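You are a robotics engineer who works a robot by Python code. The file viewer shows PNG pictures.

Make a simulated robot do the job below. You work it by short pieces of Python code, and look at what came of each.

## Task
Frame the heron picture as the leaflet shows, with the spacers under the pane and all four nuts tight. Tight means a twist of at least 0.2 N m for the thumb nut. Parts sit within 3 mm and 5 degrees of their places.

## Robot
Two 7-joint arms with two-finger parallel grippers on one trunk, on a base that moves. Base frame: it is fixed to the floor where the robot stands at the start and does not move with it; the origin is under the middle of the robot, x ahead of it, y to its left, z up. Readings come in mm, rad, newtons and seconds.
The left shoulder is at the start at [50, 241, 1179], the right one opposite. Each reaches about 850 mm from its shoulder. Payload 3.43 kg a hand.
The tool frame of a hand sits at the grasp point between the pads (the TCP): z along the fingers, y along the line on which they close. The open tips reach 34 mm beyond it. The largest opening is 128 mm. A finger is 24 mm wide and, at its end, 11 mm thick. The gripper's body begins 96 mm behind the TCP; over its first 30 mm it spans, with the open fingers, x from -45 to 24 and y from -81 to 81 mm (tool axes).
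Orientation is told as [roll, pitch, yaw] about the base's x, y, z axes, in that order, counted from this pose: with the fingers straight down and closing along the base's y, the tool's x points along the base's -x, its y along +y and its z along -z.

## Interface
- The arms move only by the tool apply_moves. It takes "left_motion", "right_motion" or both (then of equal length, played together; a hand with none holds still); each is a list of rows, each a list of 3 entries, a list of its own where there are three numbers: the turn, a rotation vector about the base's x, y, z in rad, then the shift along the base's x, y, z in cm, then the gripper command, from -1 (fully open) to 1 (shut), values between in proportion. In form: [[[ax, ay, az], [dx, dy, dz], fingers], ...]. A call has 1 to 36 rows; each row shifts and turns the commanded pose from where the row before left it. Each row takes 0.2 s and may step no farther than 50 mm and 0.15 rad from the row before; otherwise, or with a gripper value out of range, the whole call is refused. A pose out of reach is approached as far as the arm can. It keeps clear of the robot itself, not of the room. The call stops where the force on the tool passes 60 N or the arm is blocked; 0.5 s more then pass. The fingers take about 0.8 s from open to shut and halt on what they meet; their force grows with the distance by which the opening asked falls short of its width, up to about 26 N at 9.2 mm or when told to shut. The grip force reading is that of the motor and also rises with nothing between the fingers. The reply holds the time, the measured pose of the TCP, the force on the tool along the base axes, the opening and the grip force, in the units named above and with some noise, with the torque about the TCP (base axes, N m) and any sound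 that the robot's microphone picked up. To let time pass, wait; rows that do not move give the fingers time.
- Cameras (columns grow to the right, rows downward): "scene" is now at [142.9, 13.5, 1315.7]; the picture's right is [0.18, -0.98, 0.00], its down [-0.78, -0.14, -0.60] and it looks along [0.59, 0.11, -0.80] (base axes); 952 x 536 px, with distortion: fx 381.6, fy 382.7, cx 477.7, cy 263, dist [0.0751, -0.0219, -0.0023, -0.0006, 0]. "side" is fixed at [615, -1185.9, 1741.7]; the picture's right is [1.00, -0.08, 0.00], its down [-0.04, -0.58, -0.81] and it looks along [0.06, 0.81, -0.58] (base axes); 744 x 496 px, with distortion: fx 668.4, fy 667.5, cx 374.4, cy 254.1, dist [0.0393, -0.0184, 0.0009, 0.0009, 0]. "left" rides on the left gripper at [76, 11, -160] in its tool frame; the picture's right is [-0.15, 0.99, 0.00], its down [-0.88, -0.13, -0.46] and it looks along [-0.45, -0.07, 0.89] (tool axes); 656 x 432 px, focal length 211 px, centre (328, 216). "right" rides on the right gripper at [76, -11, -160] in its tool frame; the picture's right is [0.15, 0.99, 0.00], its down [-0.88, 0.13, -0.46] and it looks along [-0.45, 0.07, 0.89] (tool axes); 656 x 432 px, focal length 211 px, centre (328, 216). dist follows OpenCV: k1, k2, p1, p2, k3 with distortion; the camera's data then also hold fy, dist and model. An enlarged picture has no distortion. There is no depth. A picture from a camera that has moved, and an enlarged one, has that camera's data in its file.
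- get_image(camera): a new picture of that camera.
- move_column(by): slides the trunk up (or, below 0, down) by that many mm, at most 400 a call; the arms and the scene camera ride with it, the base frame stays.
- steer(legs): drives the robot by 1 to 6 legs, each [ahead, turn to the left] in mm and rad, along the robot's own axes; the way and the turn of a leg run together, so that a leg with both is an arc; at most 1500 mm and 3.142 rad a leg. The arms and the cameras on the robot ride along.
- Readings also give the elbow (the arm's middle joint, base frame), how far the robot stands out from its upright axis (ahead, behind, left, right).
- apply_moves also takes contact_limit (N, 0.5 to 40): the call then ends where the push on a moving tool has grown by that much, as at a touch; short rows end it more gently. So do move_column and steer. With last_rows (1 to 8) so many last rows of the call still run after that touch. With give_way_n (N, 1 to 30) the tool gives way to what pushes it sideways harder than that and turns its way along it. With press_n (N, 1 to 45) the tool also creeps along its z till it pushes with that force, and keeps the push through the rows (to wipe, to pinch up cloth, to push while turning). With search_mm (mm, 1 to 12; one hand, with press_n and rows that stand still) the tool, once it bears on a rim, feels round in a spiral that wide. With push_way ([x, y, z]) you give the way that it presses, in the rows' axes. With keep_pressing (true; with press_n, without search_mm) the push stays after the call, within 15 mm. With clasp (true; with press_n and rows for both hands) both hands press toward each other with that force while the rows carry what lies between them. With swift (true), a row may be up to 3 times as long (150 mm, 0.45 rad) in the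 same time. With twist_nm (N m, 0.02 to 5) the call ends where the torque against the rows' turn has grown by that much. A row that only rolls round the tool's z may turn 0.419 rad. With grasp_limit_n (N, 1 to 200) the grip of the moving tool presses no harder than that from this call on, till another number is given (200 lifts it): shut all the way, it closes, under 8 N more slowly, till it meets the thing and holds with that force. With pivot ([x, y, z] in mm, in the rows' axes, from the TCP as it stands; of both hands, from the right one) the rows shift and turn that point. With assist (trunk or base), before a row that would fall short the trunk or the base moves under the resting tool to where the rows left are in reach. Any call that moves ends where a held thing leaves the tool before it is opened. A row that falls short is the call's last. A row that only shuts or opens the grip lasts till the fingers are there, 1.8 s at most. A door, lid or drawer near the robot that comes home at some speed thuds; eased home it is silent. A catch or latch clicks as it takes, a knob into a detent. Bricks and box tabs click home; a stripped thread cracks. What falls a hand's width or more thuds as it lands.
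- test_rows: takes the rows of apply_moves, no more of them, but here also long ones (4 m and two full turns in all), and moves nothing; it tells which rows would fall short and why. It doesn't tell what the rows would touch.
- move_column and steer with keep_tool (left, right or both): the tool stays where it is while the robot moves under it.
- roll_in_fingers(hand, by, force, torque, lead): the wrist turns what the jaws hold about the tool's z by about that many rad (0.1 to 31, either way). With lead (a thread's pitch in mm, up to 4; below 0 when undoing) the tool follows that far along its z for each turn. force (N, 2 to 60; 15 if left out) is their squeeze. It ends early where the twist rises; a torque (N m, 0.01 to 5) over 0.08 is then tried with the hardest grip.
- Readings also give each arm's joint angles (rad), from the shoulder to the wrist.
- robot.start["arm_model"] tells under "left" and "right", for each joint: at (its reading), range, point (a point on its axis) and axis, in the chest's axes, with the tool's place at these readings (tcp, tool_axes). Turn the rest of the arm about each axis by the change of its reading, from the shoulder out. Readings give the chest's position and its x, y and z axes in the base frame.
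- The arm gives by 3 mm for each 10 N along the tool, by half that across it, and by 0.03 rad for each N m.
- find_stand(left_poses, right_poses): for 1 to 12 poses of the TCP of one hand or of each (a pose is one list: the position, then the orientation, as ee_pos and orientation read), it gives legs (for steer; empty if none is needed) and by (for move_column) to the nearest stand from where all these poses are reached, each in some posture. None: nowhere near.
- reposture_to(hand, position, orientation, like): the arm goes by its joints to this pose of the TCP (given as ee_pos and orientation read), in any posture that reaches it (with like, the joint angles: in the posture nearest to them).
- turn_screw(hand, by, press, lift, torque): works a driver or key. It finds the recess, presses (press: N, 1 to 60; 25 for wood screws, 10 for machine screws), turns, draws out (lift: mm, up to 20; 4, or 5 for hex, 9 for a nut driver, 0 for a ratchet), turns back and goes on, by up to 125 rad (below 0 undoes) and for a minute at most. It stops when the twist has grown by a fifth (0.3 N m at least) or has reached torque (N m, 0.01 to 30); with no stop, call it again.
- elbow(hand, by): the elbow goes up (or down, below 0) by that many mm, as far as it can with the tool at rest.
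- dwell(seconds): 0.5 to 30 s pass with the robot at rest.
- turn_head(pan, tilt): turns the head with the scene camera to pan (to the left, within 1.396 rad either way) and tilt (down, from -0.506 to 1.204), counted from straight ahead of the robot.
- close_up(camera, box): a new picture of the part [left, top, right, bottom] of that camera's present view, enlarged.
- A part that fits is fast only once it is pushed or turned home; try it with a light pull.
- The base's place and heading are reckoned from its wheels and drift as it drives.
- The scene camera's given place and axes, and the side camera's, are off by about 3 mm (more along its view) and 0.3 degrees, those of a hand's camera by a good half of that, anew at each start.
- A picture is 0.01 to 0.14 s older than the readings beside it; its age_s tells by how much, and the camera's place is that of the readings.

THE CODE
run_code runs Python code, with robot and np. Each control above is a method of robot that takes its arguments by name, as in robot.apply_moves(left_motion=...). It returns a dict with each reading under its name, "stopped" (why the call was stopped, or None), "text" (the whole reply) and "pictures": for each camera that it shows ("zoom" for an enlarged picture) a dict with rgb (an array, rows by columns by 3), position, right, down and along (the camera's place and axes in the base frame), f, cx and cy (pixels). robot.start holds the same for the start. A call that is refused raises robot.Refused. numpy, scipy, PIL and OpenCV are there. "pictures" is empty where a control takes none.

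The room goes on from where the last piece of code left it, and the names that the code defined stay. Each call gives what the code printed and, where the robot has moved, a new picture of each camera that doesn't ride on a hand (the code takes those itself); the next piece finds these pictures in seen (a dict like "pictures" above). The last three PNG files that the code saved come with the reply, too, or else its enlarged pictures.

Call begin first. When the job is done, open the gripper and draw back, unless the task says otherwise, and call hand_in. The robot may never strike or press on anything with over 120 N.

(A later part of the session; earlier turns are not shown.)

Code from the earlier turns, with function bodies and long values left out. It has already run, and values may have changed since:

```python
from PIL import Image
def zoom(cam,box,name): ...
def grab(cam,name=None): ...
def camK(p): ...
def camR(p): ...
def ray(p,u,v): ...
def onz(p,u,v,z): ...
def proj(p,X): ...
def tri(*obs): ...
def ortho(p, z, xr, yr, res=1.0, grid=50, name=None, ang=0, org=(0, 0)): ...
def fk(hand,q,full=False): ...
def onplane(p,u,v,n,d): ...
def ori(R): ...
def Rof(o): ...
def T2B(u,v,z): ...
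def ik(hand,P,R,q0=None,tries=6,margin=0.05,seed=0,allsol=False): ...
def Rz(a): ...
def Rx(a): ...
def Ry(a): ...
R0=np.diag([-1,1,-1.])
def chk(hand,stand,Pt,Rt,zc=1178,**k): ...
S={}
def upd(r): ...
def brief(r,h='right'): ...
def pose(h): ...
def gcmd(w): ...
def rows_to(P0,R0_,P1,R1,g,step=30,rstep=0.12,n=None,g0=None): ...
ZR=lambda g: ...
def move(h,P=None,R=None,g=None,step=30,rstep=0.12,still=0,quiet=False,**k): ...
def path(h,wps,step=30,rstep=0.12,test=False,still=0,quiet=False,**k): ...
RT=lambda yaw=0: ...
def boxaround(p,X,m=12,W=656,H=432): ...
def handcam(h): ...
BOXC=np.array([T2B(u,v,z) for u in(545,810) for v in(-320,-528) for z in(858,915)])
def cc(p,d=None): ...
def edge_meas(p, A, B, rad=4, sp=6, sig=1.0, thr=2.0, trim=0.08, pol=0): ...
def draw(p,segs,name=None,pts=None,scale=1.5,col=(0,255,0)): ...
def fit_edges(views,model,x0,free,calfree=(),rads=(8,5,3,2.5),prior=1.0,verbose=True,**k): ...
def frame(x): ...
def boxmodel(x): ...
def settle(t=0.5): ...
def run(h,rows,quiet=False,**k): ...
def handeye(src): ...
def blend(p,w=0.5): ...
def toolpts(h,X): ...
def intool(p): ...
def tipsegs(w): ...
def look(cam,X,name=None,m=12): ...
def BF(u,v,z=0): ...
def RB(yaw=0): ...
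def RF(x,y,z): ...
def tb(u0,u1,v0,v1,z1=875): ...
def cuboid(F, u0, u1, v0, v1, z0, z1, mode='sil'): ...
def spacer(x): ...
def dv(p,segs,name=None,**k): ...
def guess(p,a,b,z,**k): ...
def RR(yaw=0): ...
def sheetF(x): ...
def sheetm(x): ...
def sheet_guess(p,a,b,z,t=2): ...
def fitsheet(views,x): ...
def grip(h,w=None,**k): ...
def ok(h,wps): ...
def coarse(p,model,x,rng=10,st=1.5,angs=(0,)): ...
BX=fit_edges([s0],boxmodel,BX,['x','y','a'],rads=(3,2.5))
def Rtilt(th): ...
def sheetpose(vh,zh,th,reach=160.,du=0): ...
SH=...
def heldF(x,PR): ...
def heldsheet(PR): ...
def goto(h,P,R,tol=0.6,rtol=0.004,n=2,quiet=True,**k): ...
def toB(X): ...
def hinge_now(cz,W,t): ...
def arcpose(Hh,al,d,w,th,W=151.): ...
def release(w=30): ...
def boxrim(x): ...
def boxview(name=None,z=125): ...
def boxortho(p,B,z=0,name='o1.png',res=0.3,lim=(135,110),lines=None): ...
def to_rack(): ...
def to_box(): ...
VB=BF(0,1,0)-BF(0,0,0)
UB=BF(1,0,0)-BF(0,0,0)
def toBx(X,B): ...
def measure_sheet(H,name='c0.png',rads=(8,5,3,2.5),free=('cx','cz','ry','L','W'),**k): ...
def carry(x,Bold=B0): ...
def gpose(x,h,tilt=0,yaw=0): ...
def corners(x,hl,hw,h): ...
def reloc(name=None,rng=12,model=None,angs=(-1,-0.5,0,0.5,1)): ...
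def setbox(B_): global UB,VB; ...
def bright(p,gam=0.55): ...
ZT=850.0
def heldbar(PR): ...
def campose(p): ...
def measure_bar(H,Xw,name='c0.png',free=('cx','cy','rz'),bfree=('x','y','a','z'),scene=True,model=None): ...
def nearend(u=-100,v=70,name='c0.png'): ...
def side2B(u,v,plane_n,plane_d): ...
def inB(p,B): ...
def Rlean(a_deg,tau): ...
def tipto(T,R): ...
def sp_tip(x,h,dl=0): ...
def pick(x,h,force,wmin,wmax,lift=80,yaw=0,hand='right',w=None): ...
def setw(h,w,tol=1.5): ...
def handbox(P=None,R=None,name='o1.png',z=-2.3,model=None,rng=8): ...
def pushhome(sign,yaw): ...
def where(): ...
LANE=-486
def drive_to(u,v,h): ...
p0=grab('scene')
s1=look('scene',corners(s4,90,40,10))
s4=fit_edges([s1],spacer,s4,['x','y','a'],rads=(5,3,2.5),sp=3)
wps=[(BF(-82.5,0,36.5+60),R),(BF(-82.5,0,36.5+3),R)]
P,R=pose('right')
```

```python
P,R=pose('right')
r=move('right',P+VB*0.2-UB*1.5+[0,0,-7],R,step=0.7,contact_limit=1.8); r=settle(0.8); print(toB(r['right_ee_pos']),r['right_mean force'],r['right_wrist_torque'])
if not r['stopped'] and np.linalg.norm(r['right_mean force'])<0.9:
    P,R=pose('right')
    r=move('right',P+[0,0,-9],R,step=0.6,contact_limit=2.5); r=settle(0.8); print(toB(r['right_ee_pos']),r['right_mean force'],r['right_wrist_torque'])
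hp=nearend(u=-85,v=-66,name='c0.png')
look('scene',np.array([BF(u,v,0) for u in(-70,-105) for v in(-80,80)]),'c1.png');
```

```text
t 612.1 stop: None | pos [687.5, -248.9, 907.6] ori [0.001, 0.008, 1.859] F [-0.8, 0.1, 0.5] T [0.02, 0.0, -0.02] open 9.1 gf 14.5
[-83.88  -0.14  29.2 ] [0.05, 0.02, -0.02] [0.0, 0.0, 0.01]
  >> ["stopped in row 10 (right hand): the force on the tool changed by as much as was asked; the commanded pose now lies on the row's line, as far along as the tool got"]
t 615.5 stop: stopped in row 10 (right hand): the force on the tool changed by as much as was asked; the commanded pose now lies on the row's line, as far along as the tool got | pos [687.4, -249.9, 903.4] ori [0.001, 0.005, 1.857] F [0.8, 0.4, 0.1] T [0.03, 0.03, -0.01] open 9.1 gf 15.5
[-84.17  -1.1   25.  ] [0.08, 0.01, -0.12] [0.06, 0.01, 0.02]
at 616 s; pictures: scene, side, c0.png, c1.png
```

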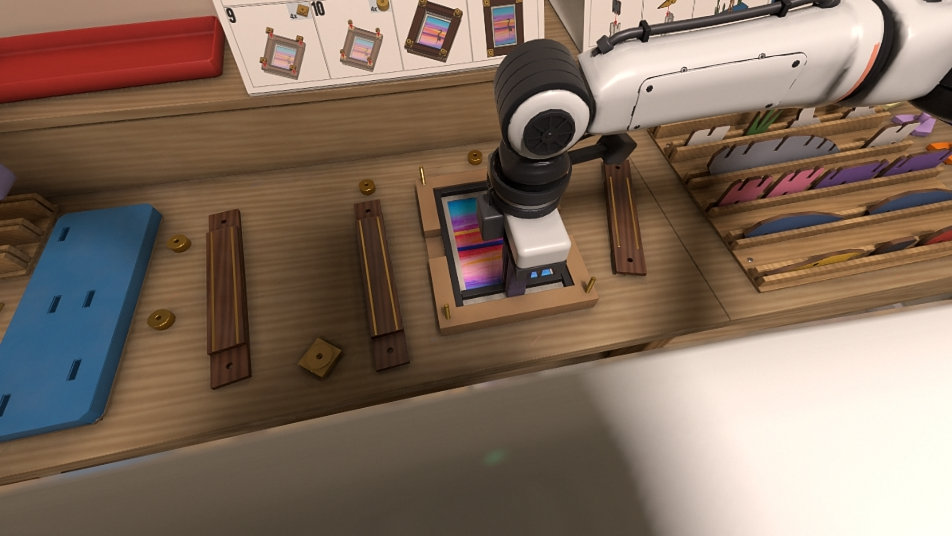

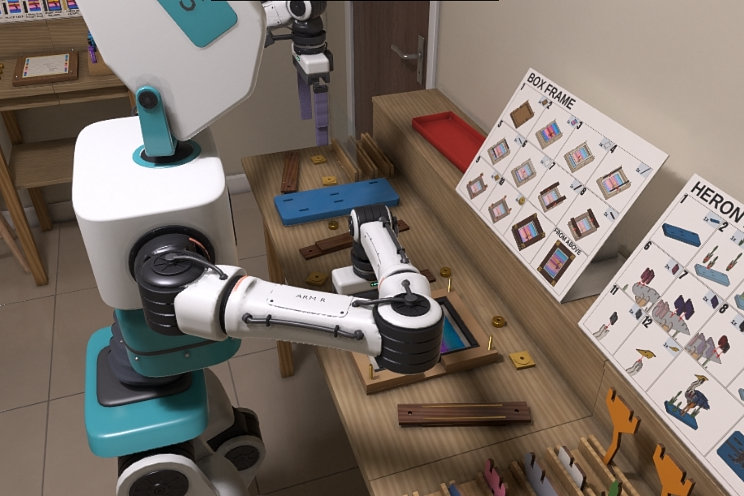

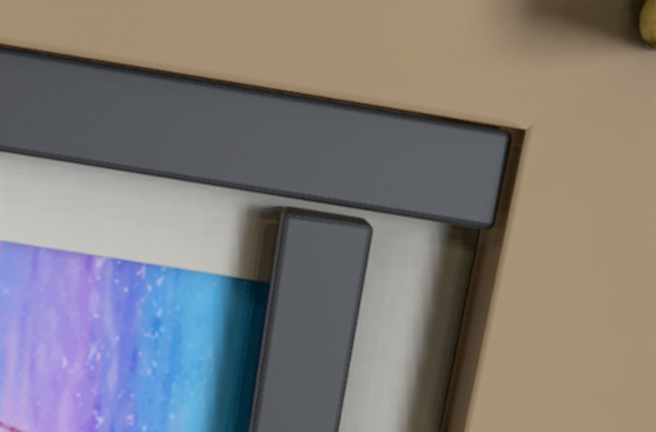

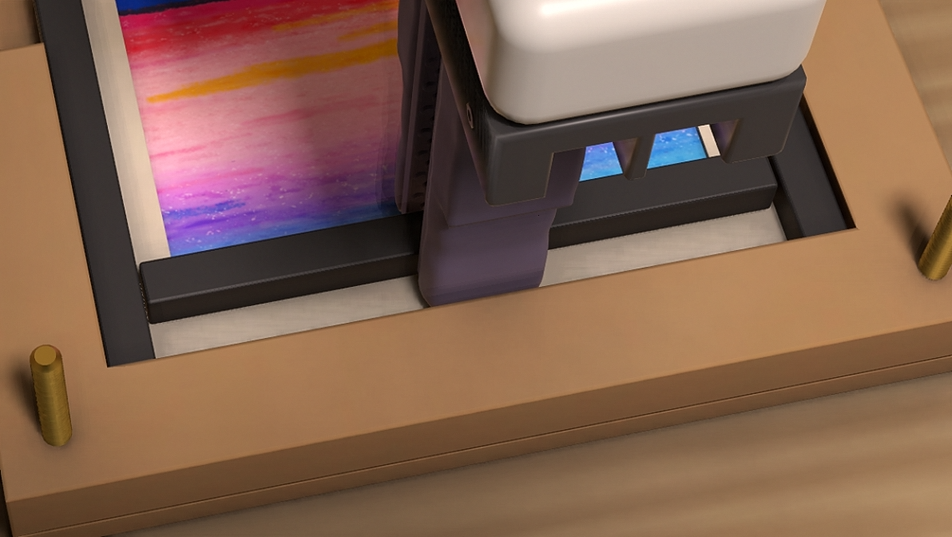

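```python
setbox(dict(x=767.1,y=-224.8,a=16.86))
setw('right',13,tol=1)
P,R=pose('right'); move('right',P+[0,0,25],R,step=3,quiet=True); settle()
pushhome(-1,np.pi/2)
move('right',BF(0,0,130),RB(0),quiet=True); setw('right',127)
Bh,hb=handbox(P=BF(35,0,135),rng=0)
look('scene',BOXC,'c1.png');
```

```text
t 624.6 stop: None | pos [711.6, -242.4, 904.3] ori [-0.002, -0.002, 1.865] F [0.2, -0.1, -1.2] T [0.02, 0.01, -0.02] open 4.5 gf 0.1
t 628.0 stop: None | pos [696.2, -246.3, 902.8] ori [0.002, 0.007, 1.866] F [-0.2, 0.7, 0.5] T [-0.01, -0.01, 0.02] open 4.5 gf 0.1
  >> ["stopped in row 12 (right hand): the force on the tool changed by as much as was asked; the commanded pose now lies on the row's line, as far along as the tool got"]
t 631.5 stop: stopped in row 12 (right hand): the force on the tool changed by as much as was asked; the commanded pose now lies on the row's line, as far along as the tool got | pos [691.7, -247.9, 902.1] ori [0.0, 0.007, 1.866] F [0.7, -0.1, 0.7] T [0.02, -0.05, -0.02] open 4.2 gf 0.0
[-78.83  -0.14  23.7 ] [1.05, 0.7, -0.2]
{'x': np.float64(768.85), 'y': np.float64(-224.18), 'a': np.float64(16.89), 'z': np.float64(877.61)} n 333 med [0.2] {}
at 642 s; pictures: scene, side, o1.png, c1.png
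```

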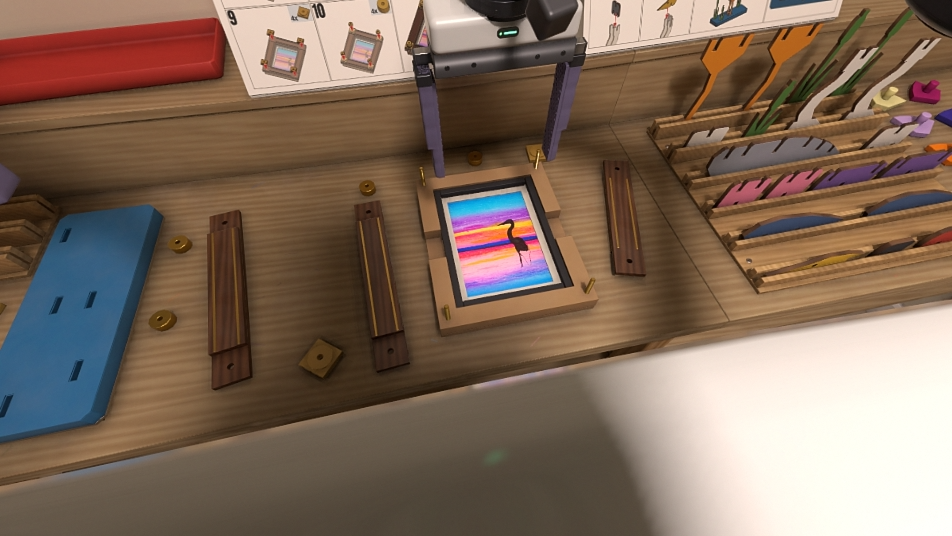

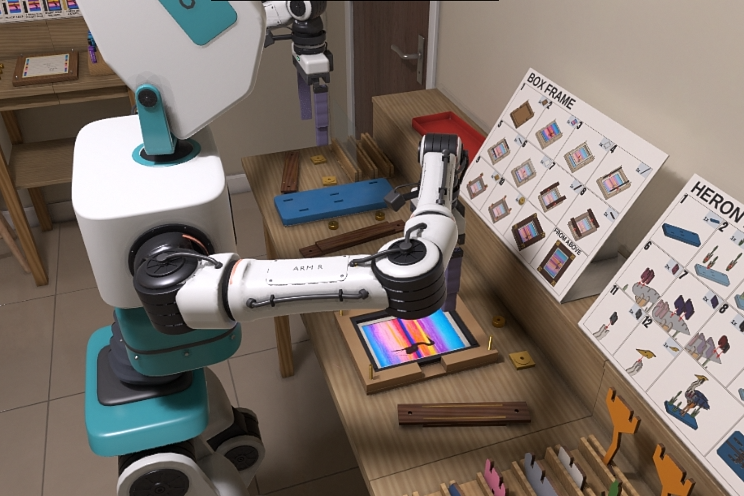

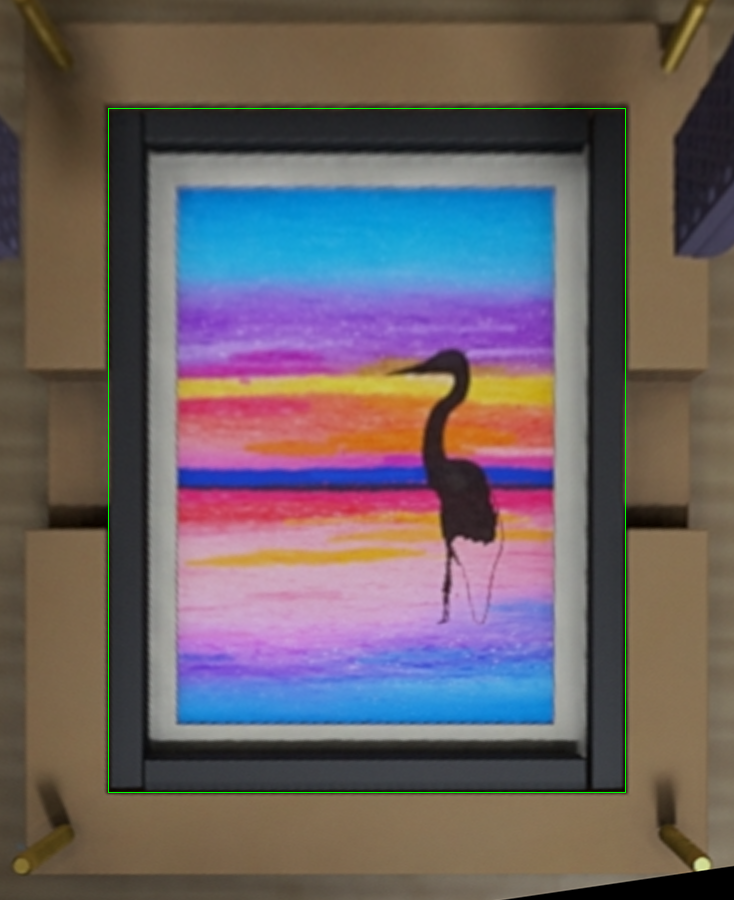

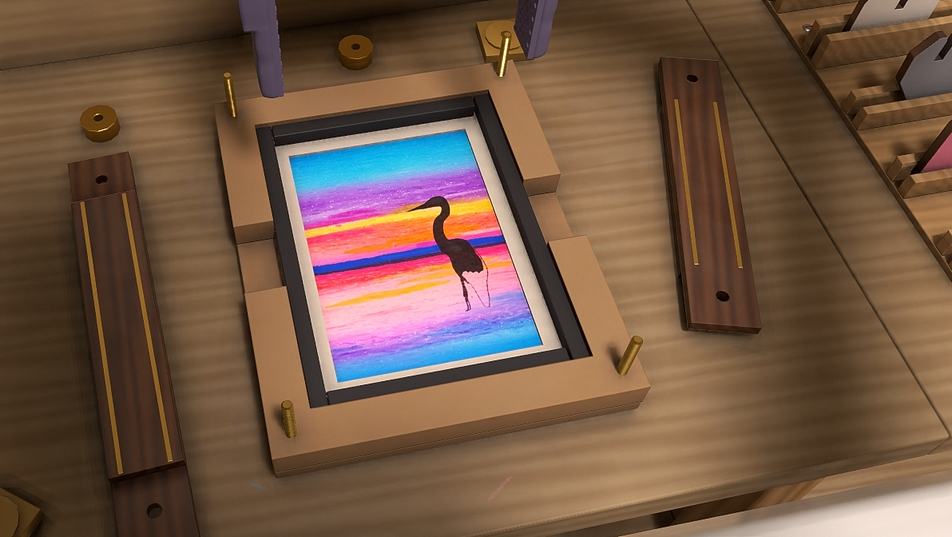

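```python
setbox(dict(x=767.9,y=-224.5,a=16.88))
move('right',RF(420,-240,1130),RR(0),quiet=True); setw('right',22)
r=upd(robot.move_column(by=min(48,S['trunk travel left (down, up)'][1]-8))); print(r['chest position'])
drive_to(LANE,554,0.98)
upd(robot.turn_head(pan=-0.7,tilt=0.55)); settle()
RK=np.array([BF(u,v,z) for u in(60,130) for v in(610,830) for z in(10,140)])
R90=RB(np.pi/2)
wps=[(BF(20,760,232),R90),(BF(140,750,232),R90)]
if ok('right',wps):
    move('right',*wps[0],quiet=True); settle(); k0=look('right',RK,'c0.png',m=20)
    move('right',*wps[1],quiet=True); settle(); k1=look('right',RK,'c1.png',m=20); ks=look('scene',RK,'c2.png',m=15)
```

```text
[306.8, -246.9, 1217.9]
legs [[-39.290021643499585, 0.0], [0.0, 1.5814079045315395], [443.9484633588825, 0.0], [0.0, -0.5907963267948966]]
None [-486.51  552.58    0.98] 22.4
at 661 s; pictures: scene, side, c0.png, c1.png, c2.png
```

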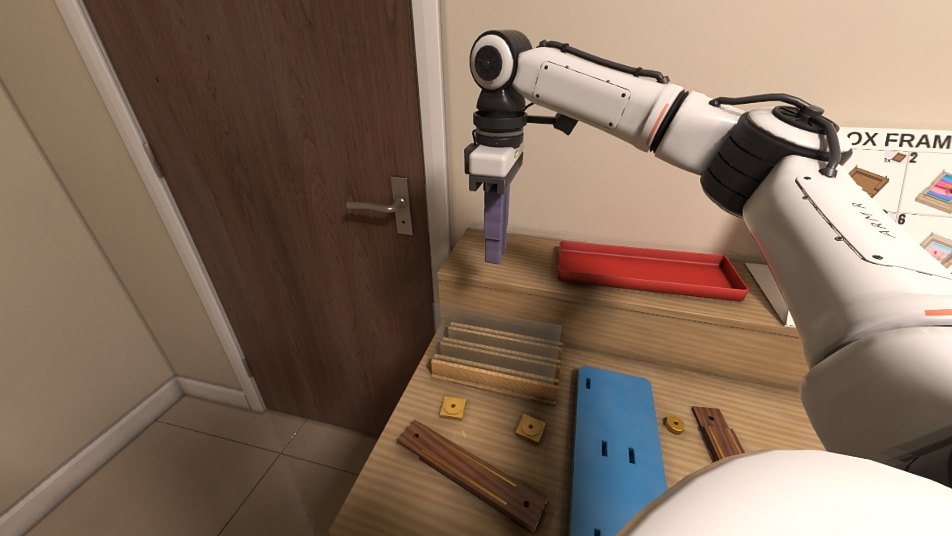

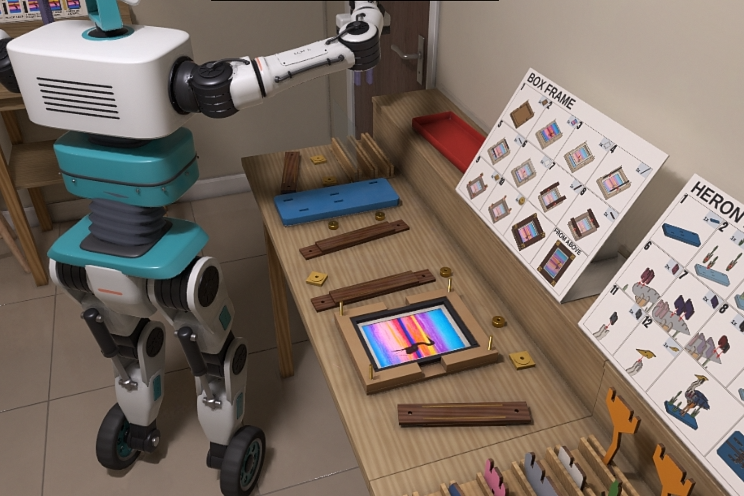

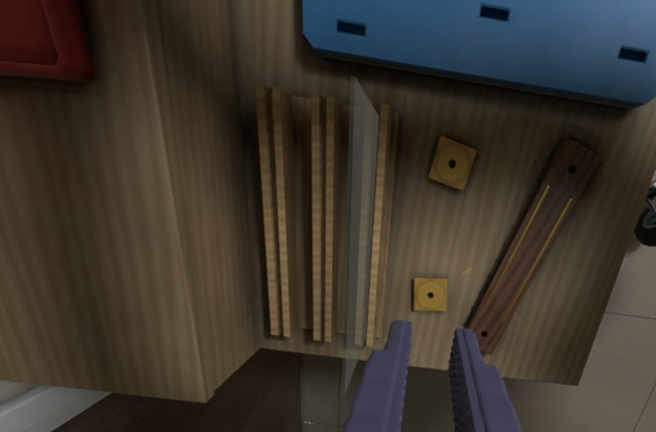

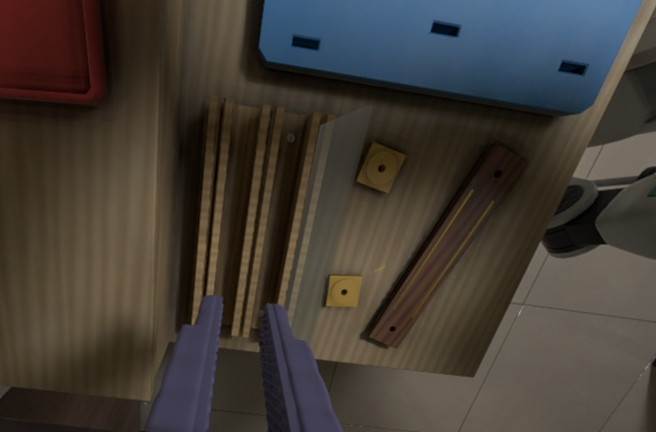

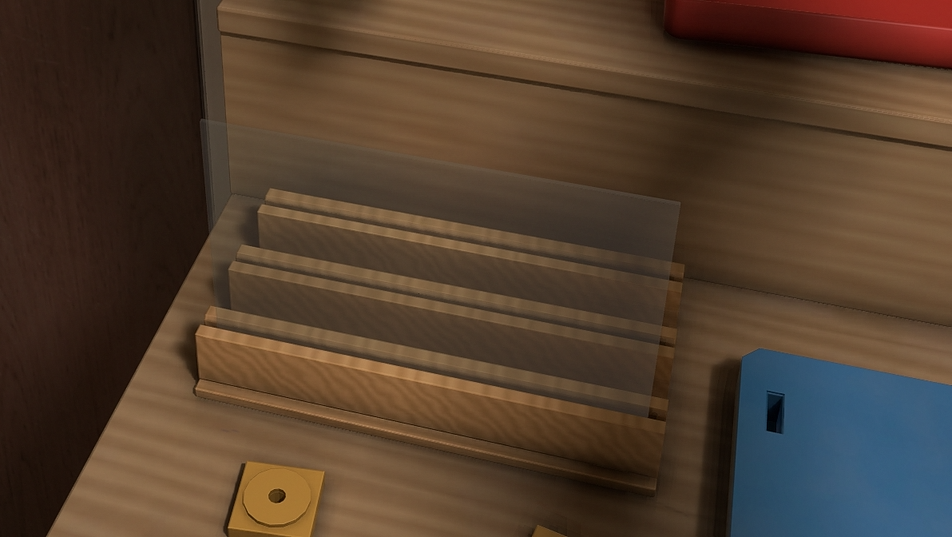

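```python
A,e1=tri((cc(k0),352,76),(cc(k1),369,106),(cc(ks),681,202)); B,e2=tri((cc(k0),343,399),(cc(ks),200,119))
print(A,e1,B,e2,np.linalg.norm(A-B)); d=B-A
PA=dict(x=(A+B)[0]/2,y=(A+B)[1]/2,z=1011.5,a=np.degrees(np.arctan2(d[1],d[0])),lean=0,L=202.5,t=2); print(PA)
Pg=np.array([PA['x'],PA['y'],1011.5+34-24]); Rg=Rz(np.radians(PA['a']))@R0
if abs(np.linalg.norm(A-B)-202.5)<4:
    goto('right',Pg+[0,0,40],Rg,n=1)
    r=move('right',Pg,Rg,step=4,contact_limit=3); settle()
    p=look('right',toolpts('right',[[x,y,z] for x in(-60,105) for y in(-25,25) for z in(0,40)])); Image.fromarray(bright(p,0.6)['rgb']).save('c1.png')
    qt=cc(intool(p))
    draw(intool(bright(p,0.6)),[(np.array([101.5,0.6,10.]),np.array([-101.5,0.6,10.])),(np.array([101.5,0.6,10.]),np.array([101.5,0.6,130.]))],'c0.png')
    p2=look('scene',RK,'c2.png')
```

```text
[ 661.87  405.53 1010.71] [0.9, 0.2, 0.7] [ 597.72  598.02 1012.65] [1.8, 1.8] 202.90561779046126
{'x': np.float64(629.7973607458296), 'y': np.float64(501.77847021589986), 'z': 1011.5, 'a': np.float64(108.43116919677605), 'lean': 0, 'L': 202.5, 't': 2}
t 666.0 stop: None | pos [630.4, 499.9, 1022.9] ori [0.004, 0.006, 1.898] F [-0.1, 0.2, -0.1] T [-0.01, 0.01, 0.01] open 22.4 gf 0.0
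at 666 s; pictures: scene, side, c1.png, c0.png, c2.png
```

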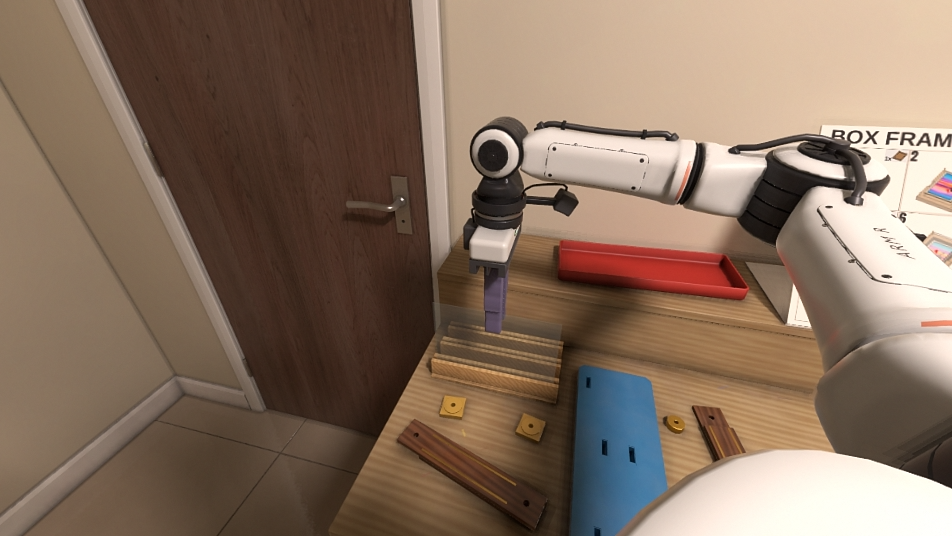

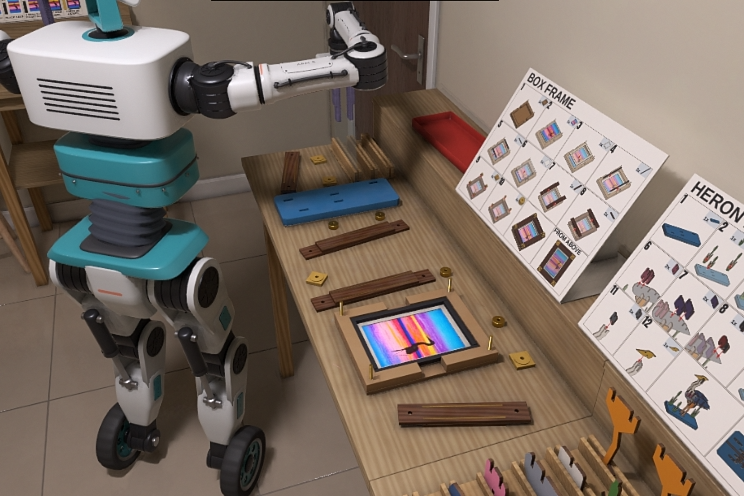

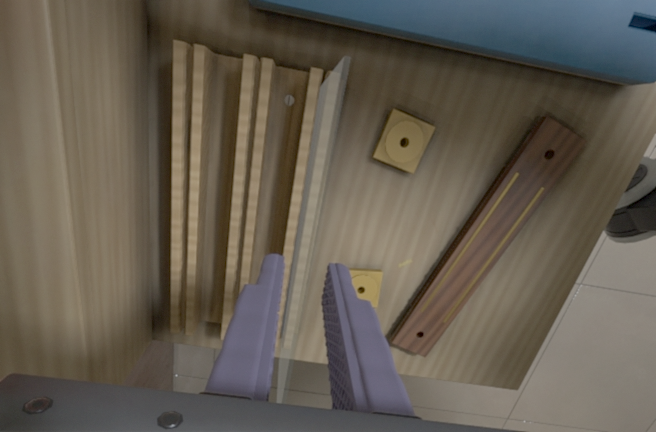

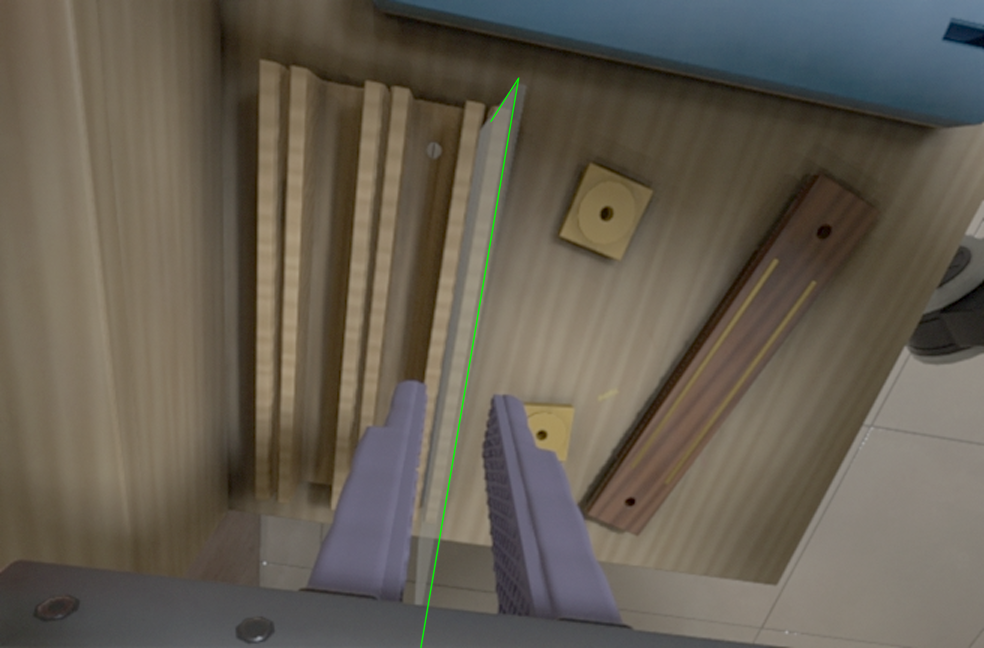

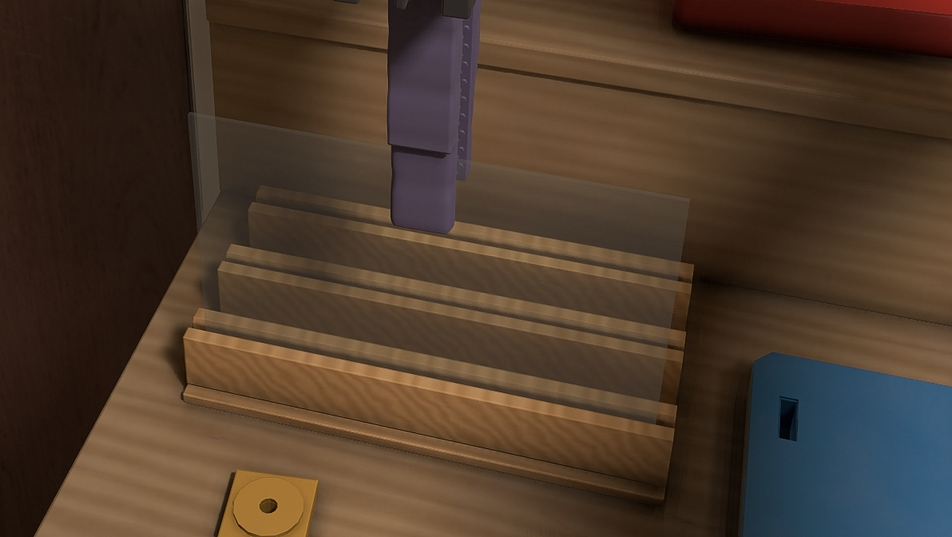

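```python
print([onplane(qt,*px,[0,0,1],11.4) for px in[(348,57),(300,300),(283,395)]])
P,R=pose('right'); Rg=Rz(np.radians(108.1))@R0
goto('right',P+VB*1.5+[0,0,-1],Rg,n=1)
grip('right',grasp_limit_n=200); r=settle(); print(r['right_mean force'],r['right_opening'])
P,R=pose('right')
r=move('right',P+[0,0,50],R,step=5,contact_limit=6); r=settle(1); print(r['right_mean force'],r['right_opening'])
if not r['stopped'] and r['right_opening']>0.4:
    P,R=pose('right')
    wps=[(np.r_[P[:2],1150],Rg),(RF(440,-200,1180),RR(0))]
    if ok('right',wps):
        path('right',wps[:1],step=12); path('right',wps[1:],step=15,rstep=0.05)
        drive_to(-440,105,0.0)
        upd(robot.turn_head(pan=-0.2,tilt=1.0)); settle()
        setbox(reloc('c2.png',rng=14,angs=(-1.5,-1,-0.5,0,0.5,1,1.5)))
```

```text
[array([100.22,   2.05,  11.4 ]), array([-1.17, -0.58, 11.4 ]), array([-61.55,  -1.16,  11.4 ])]
t 669.1 stop: None | pos [630.2, 501.7, 1021.8] ori [-0.01, 0.001, 1.88] F [0.5, 1.1, 0.9] T [0.06, -0.18, -0.09] open 2.1 gf 25.8
[0.83, 0.76, 0.15] 2.1
t 672.1 stop: None | pos [628.1, 500.9, 1070.8] ori [-0.005, 0.001, 1.883] F [-0.3, 0.3, -0.8] T [-0.02, -0.01, 0.01] open 2.1 gf 26.2
[-0.05, 0.0, -1.08] 2.1
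t 675.0 stop: None | pos [628.2, 501.7, 1151.1] ori [0.002, 0.001, 1.889] F [-0.6, -0.2, -0.5] T [0.01, -0.03, 0.01] open 2.1 gf 26.0
t 678.0 stop: None | pos [463.4, 524.7, 1179.5] ori [0.002, 0.002, 1.276] F [0.1, 0.3, -1.0] T [0.01, 0.02, 0.03] open 2.1 gf 26.0
legs [[0.0, 0.5904079045315395], [-447.57504626583113, 0.0], [0.0, -1.5707963267948966], [46.51111831520825, 0.0]]
None [-435.36  109.85    0.  ] 2.1
{'x': np.float64(769.76), 'y': np.float64(-220.76), 'a': np.float64(17.27)} n 364 med [0.17] {}
at 689 s; pictures: scene, side, c2.png
```

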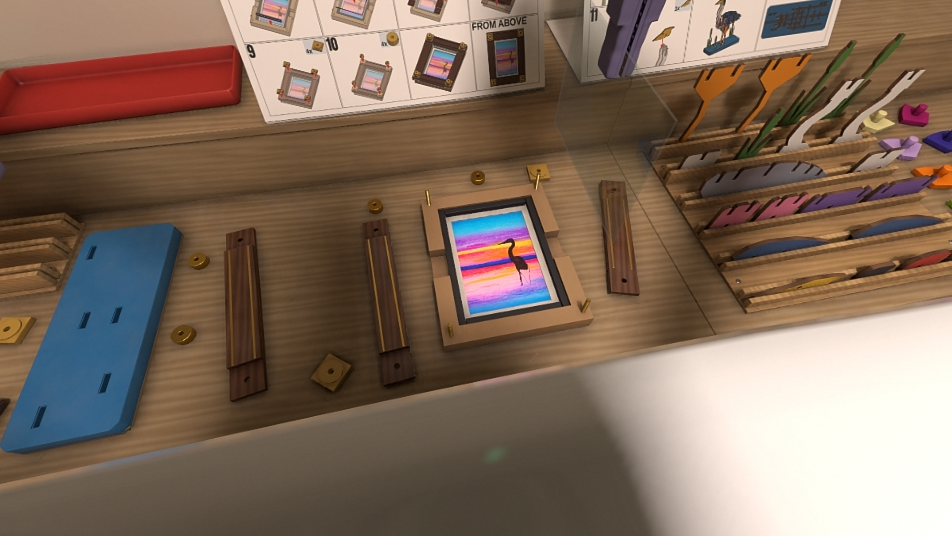

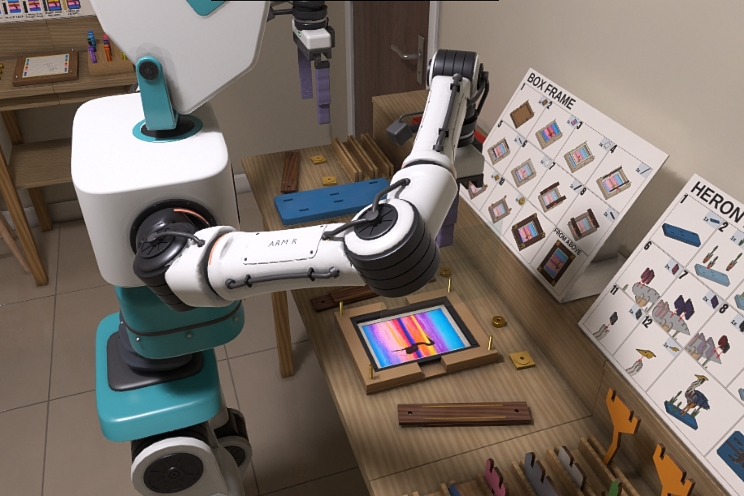

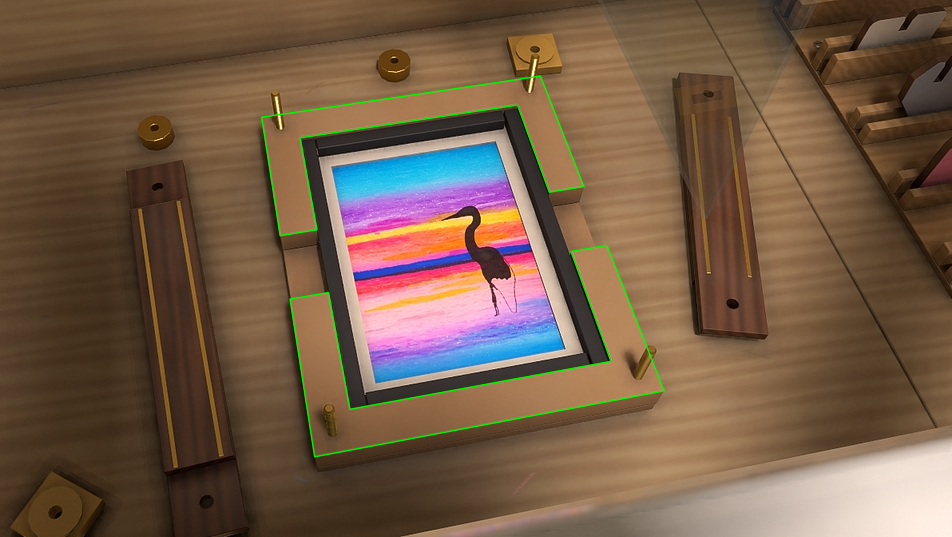

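```python
th=np.radians(45)
wps=[sheetpose(68,50,th,163),sheetpose(70,8,th,163)]
if ok('right',wps+[sheetpose(75,-2,th,163)]):
    path('right',wps[:1],step=12,rstep=0.05,quiet=True)
    goto('right',*wps[1],step=8,quiet=False)
    HP=dict(cx=0,cy=0,cz=12,rx=0,ry=0.5,rz=0,L=204,W=153.5,t=3)
    PR=pose('right'); s1=look('scene',np.r_[toolpts('right',SH),BOXC]); dv(s1,heldsheet(PR)(HP),'c2.png',scale=1.3); Image.fromarray(s1['rgb']).save('c0.png')
    h2=bright(look('right',np.array([BF(u,v,z) for u in(-115,-80) for v in(45,90) for z in(-10,10)])),0.6); Image.fromarray(h2['rgb']).save('c1.png')
```

```text
t 696.8 stop: None | pos [783.1, -263.2, 1001.3] ori [0.79, -0.002, 0.304] F [-0.3, 0.4, -0.5] T [-0.02, -0.04, -0.01] open 2.1 gf 26.0
at 697 s; pictures: scene, side, c2.png, c0.png, c1.png
```

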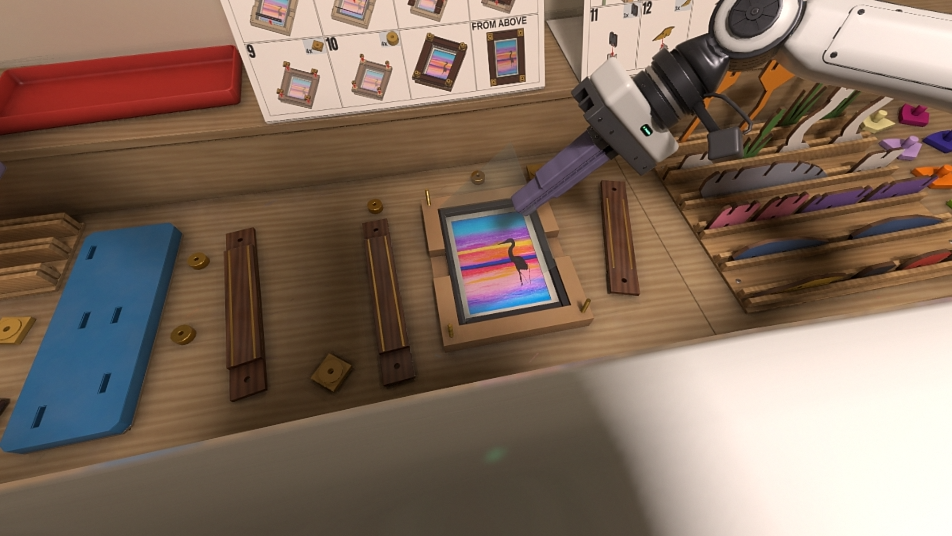

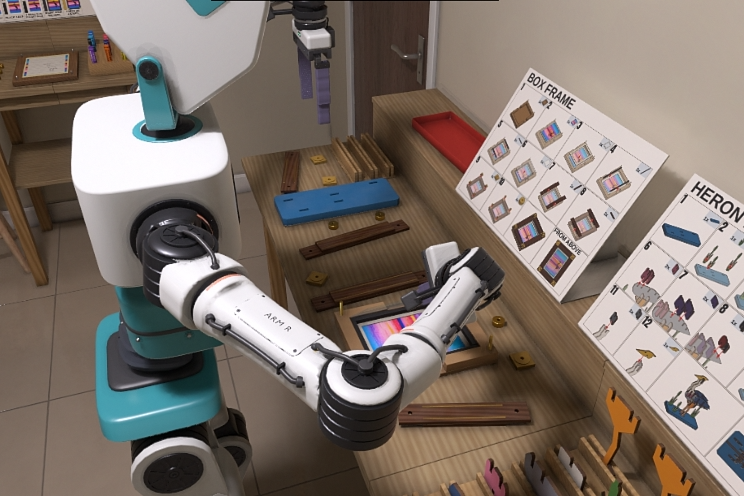

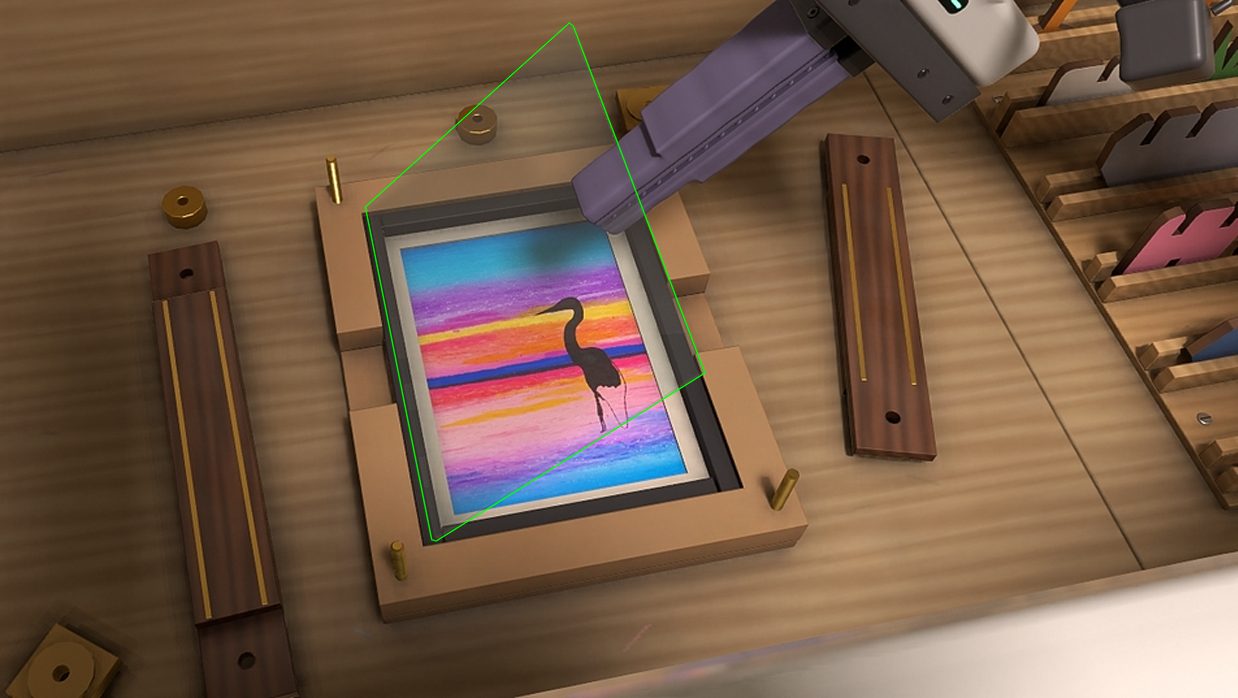

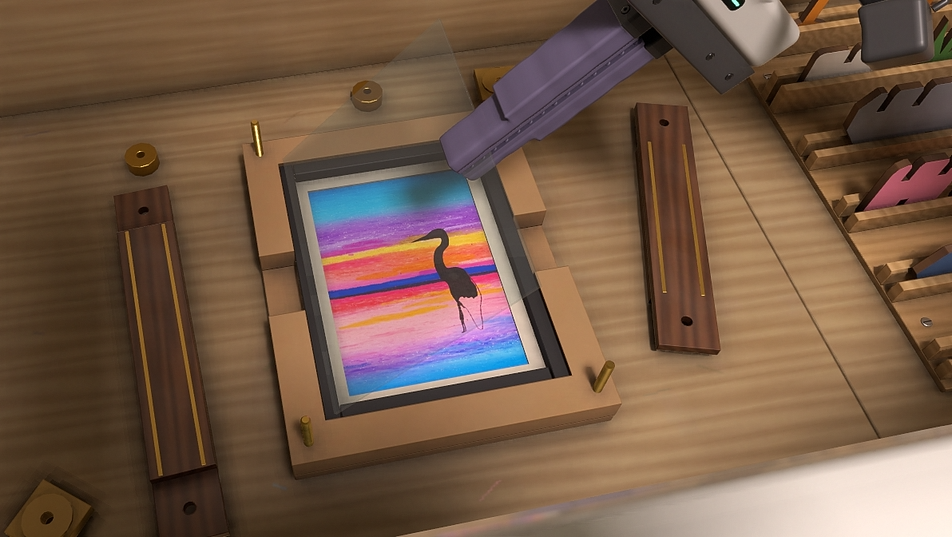

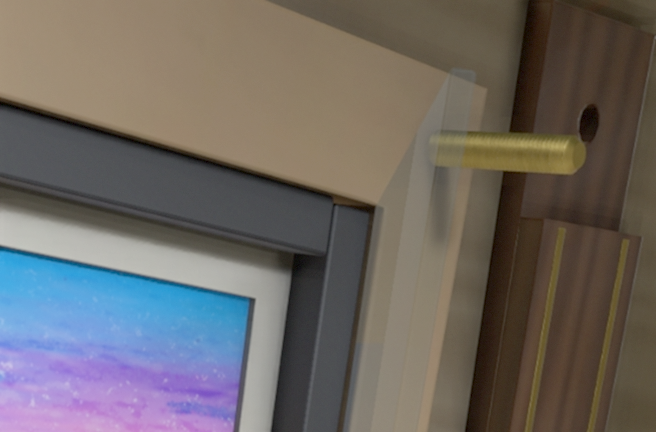

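```python
import inspect
print(th, BX, HP)
print(pose('right'))
```

```text
0.7853981633974483 {'x': np.float64(769.7585527517144), 'y': np.float64(-220.75669310793805), 'z': 878.4, 'a': np.float64(17.27196560159315), 'iu': 102.5, 'iv': 77.5, 'ou': 126.5, 'ov': 101.4, 'n': 23.9, 'd': 17.2, 't1': 79.2, 't0': 59.7, 'tw': 17.5} {'cx': 0, 'cy': 0, 'cz': 12, 'rx': 0, 'ry': 0.5, 'rz': 0, 'L': 204, 'W': 153.5, 't': 3}
(array([ 783.1, -263.2, 1001.3]), array([[-0.95, -0.21, -0.21],
       [-0.3 ,  0.67,  0.68],
       [-0.  ,  0.71, -0.7 ]]))
at 697 s; pictures: none, as the robot has not moved
```

```python
hp=nearend(-100,70,'c0.png')
s0=look('scene',np.array([BF(u,v,z) for u in(-130,130) for v in(-80,105) for z in(-20,90)]),m=10)
Image.fromarray(s0['rgb']).save('c1.png')
hf=grab('right'); Image.fromarray(bright(hf,0.7)['rgb']).save('c2.png')
print(toB(pose('right')[0]), hinge_now(12,153,3))
```

```text
[  0.14 -44.49 122.9 ] [ 0.08 71.66  5.7 ]
at 697 s; pictures: c0.png, c1.png, c2.png
```

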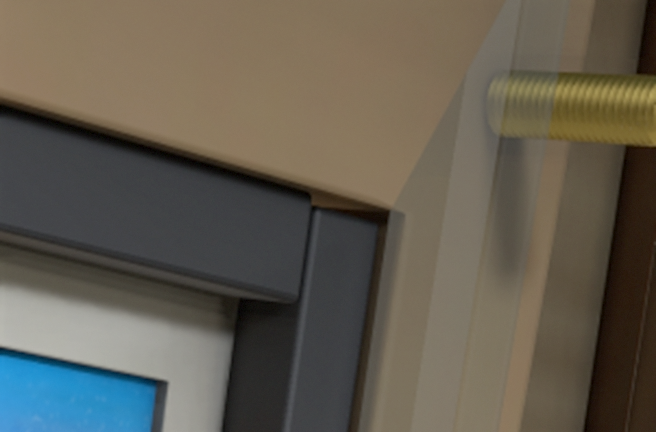

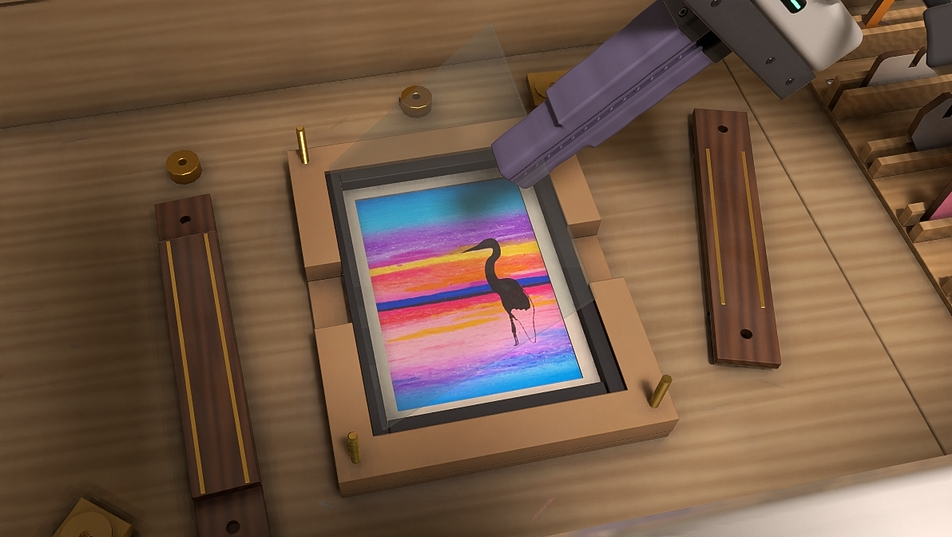

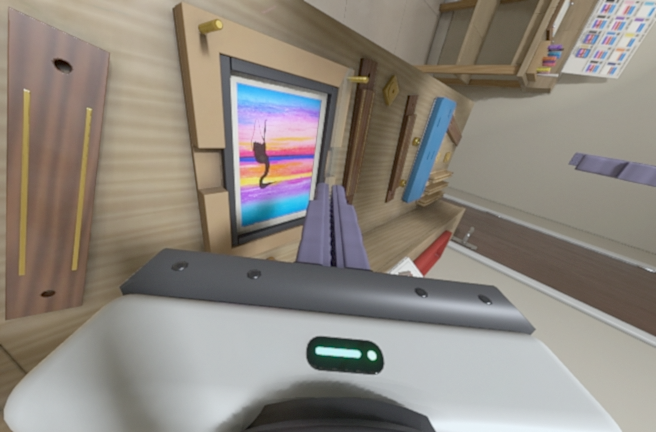

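```python
a=toB(onz(cc(hp),392,207,BX['z']+5.7)); b=toB(onz(cc(hp),390,208,BX['z'])); print(a,b)
P,R=pose('right'); r=settle(); print(r['right_mean force'])
r=move('right',P+UB*0.5-[0,0,12],R,step=0.6,contact_limit=2.0); r=settle(); print(r['right_mean force'],r['right_opening'])
print(toB(pose('right')[0]), hinge_now(12,153,3))
hp=nearend(-100,70,'c0.png')
```

```text
[-100.36   71.1     5.7 ] [-100.83   76.95    0.  ]
[-0.11, -0.18, -0.52]
  >> ["stopped in row 18 (right hand): the force on the tool changed by as much as was asked; the commanded pose now lies on the row's line, as far along as the tool got"]
t 701.4 stop: stopped in row 18 (right hand): the force on the tool changed by as much as was asked; the commanded pose now lies on the row's line, as far along as the tool got | pos [784.1, -263.2, 993.7] ori [0.793, 0.005, 0.305] F [0.1, -0.1, -0.2] T [0.12, -0.07, 0.01] open 2.1 gf 26.1
[-0.13, 0.21, 0.4] 2.1
[  1.12 -44.69 115.4 ] [ 0.13 71.81 -1.45]
at 702 s; pictures: scene, side, c0.png
```

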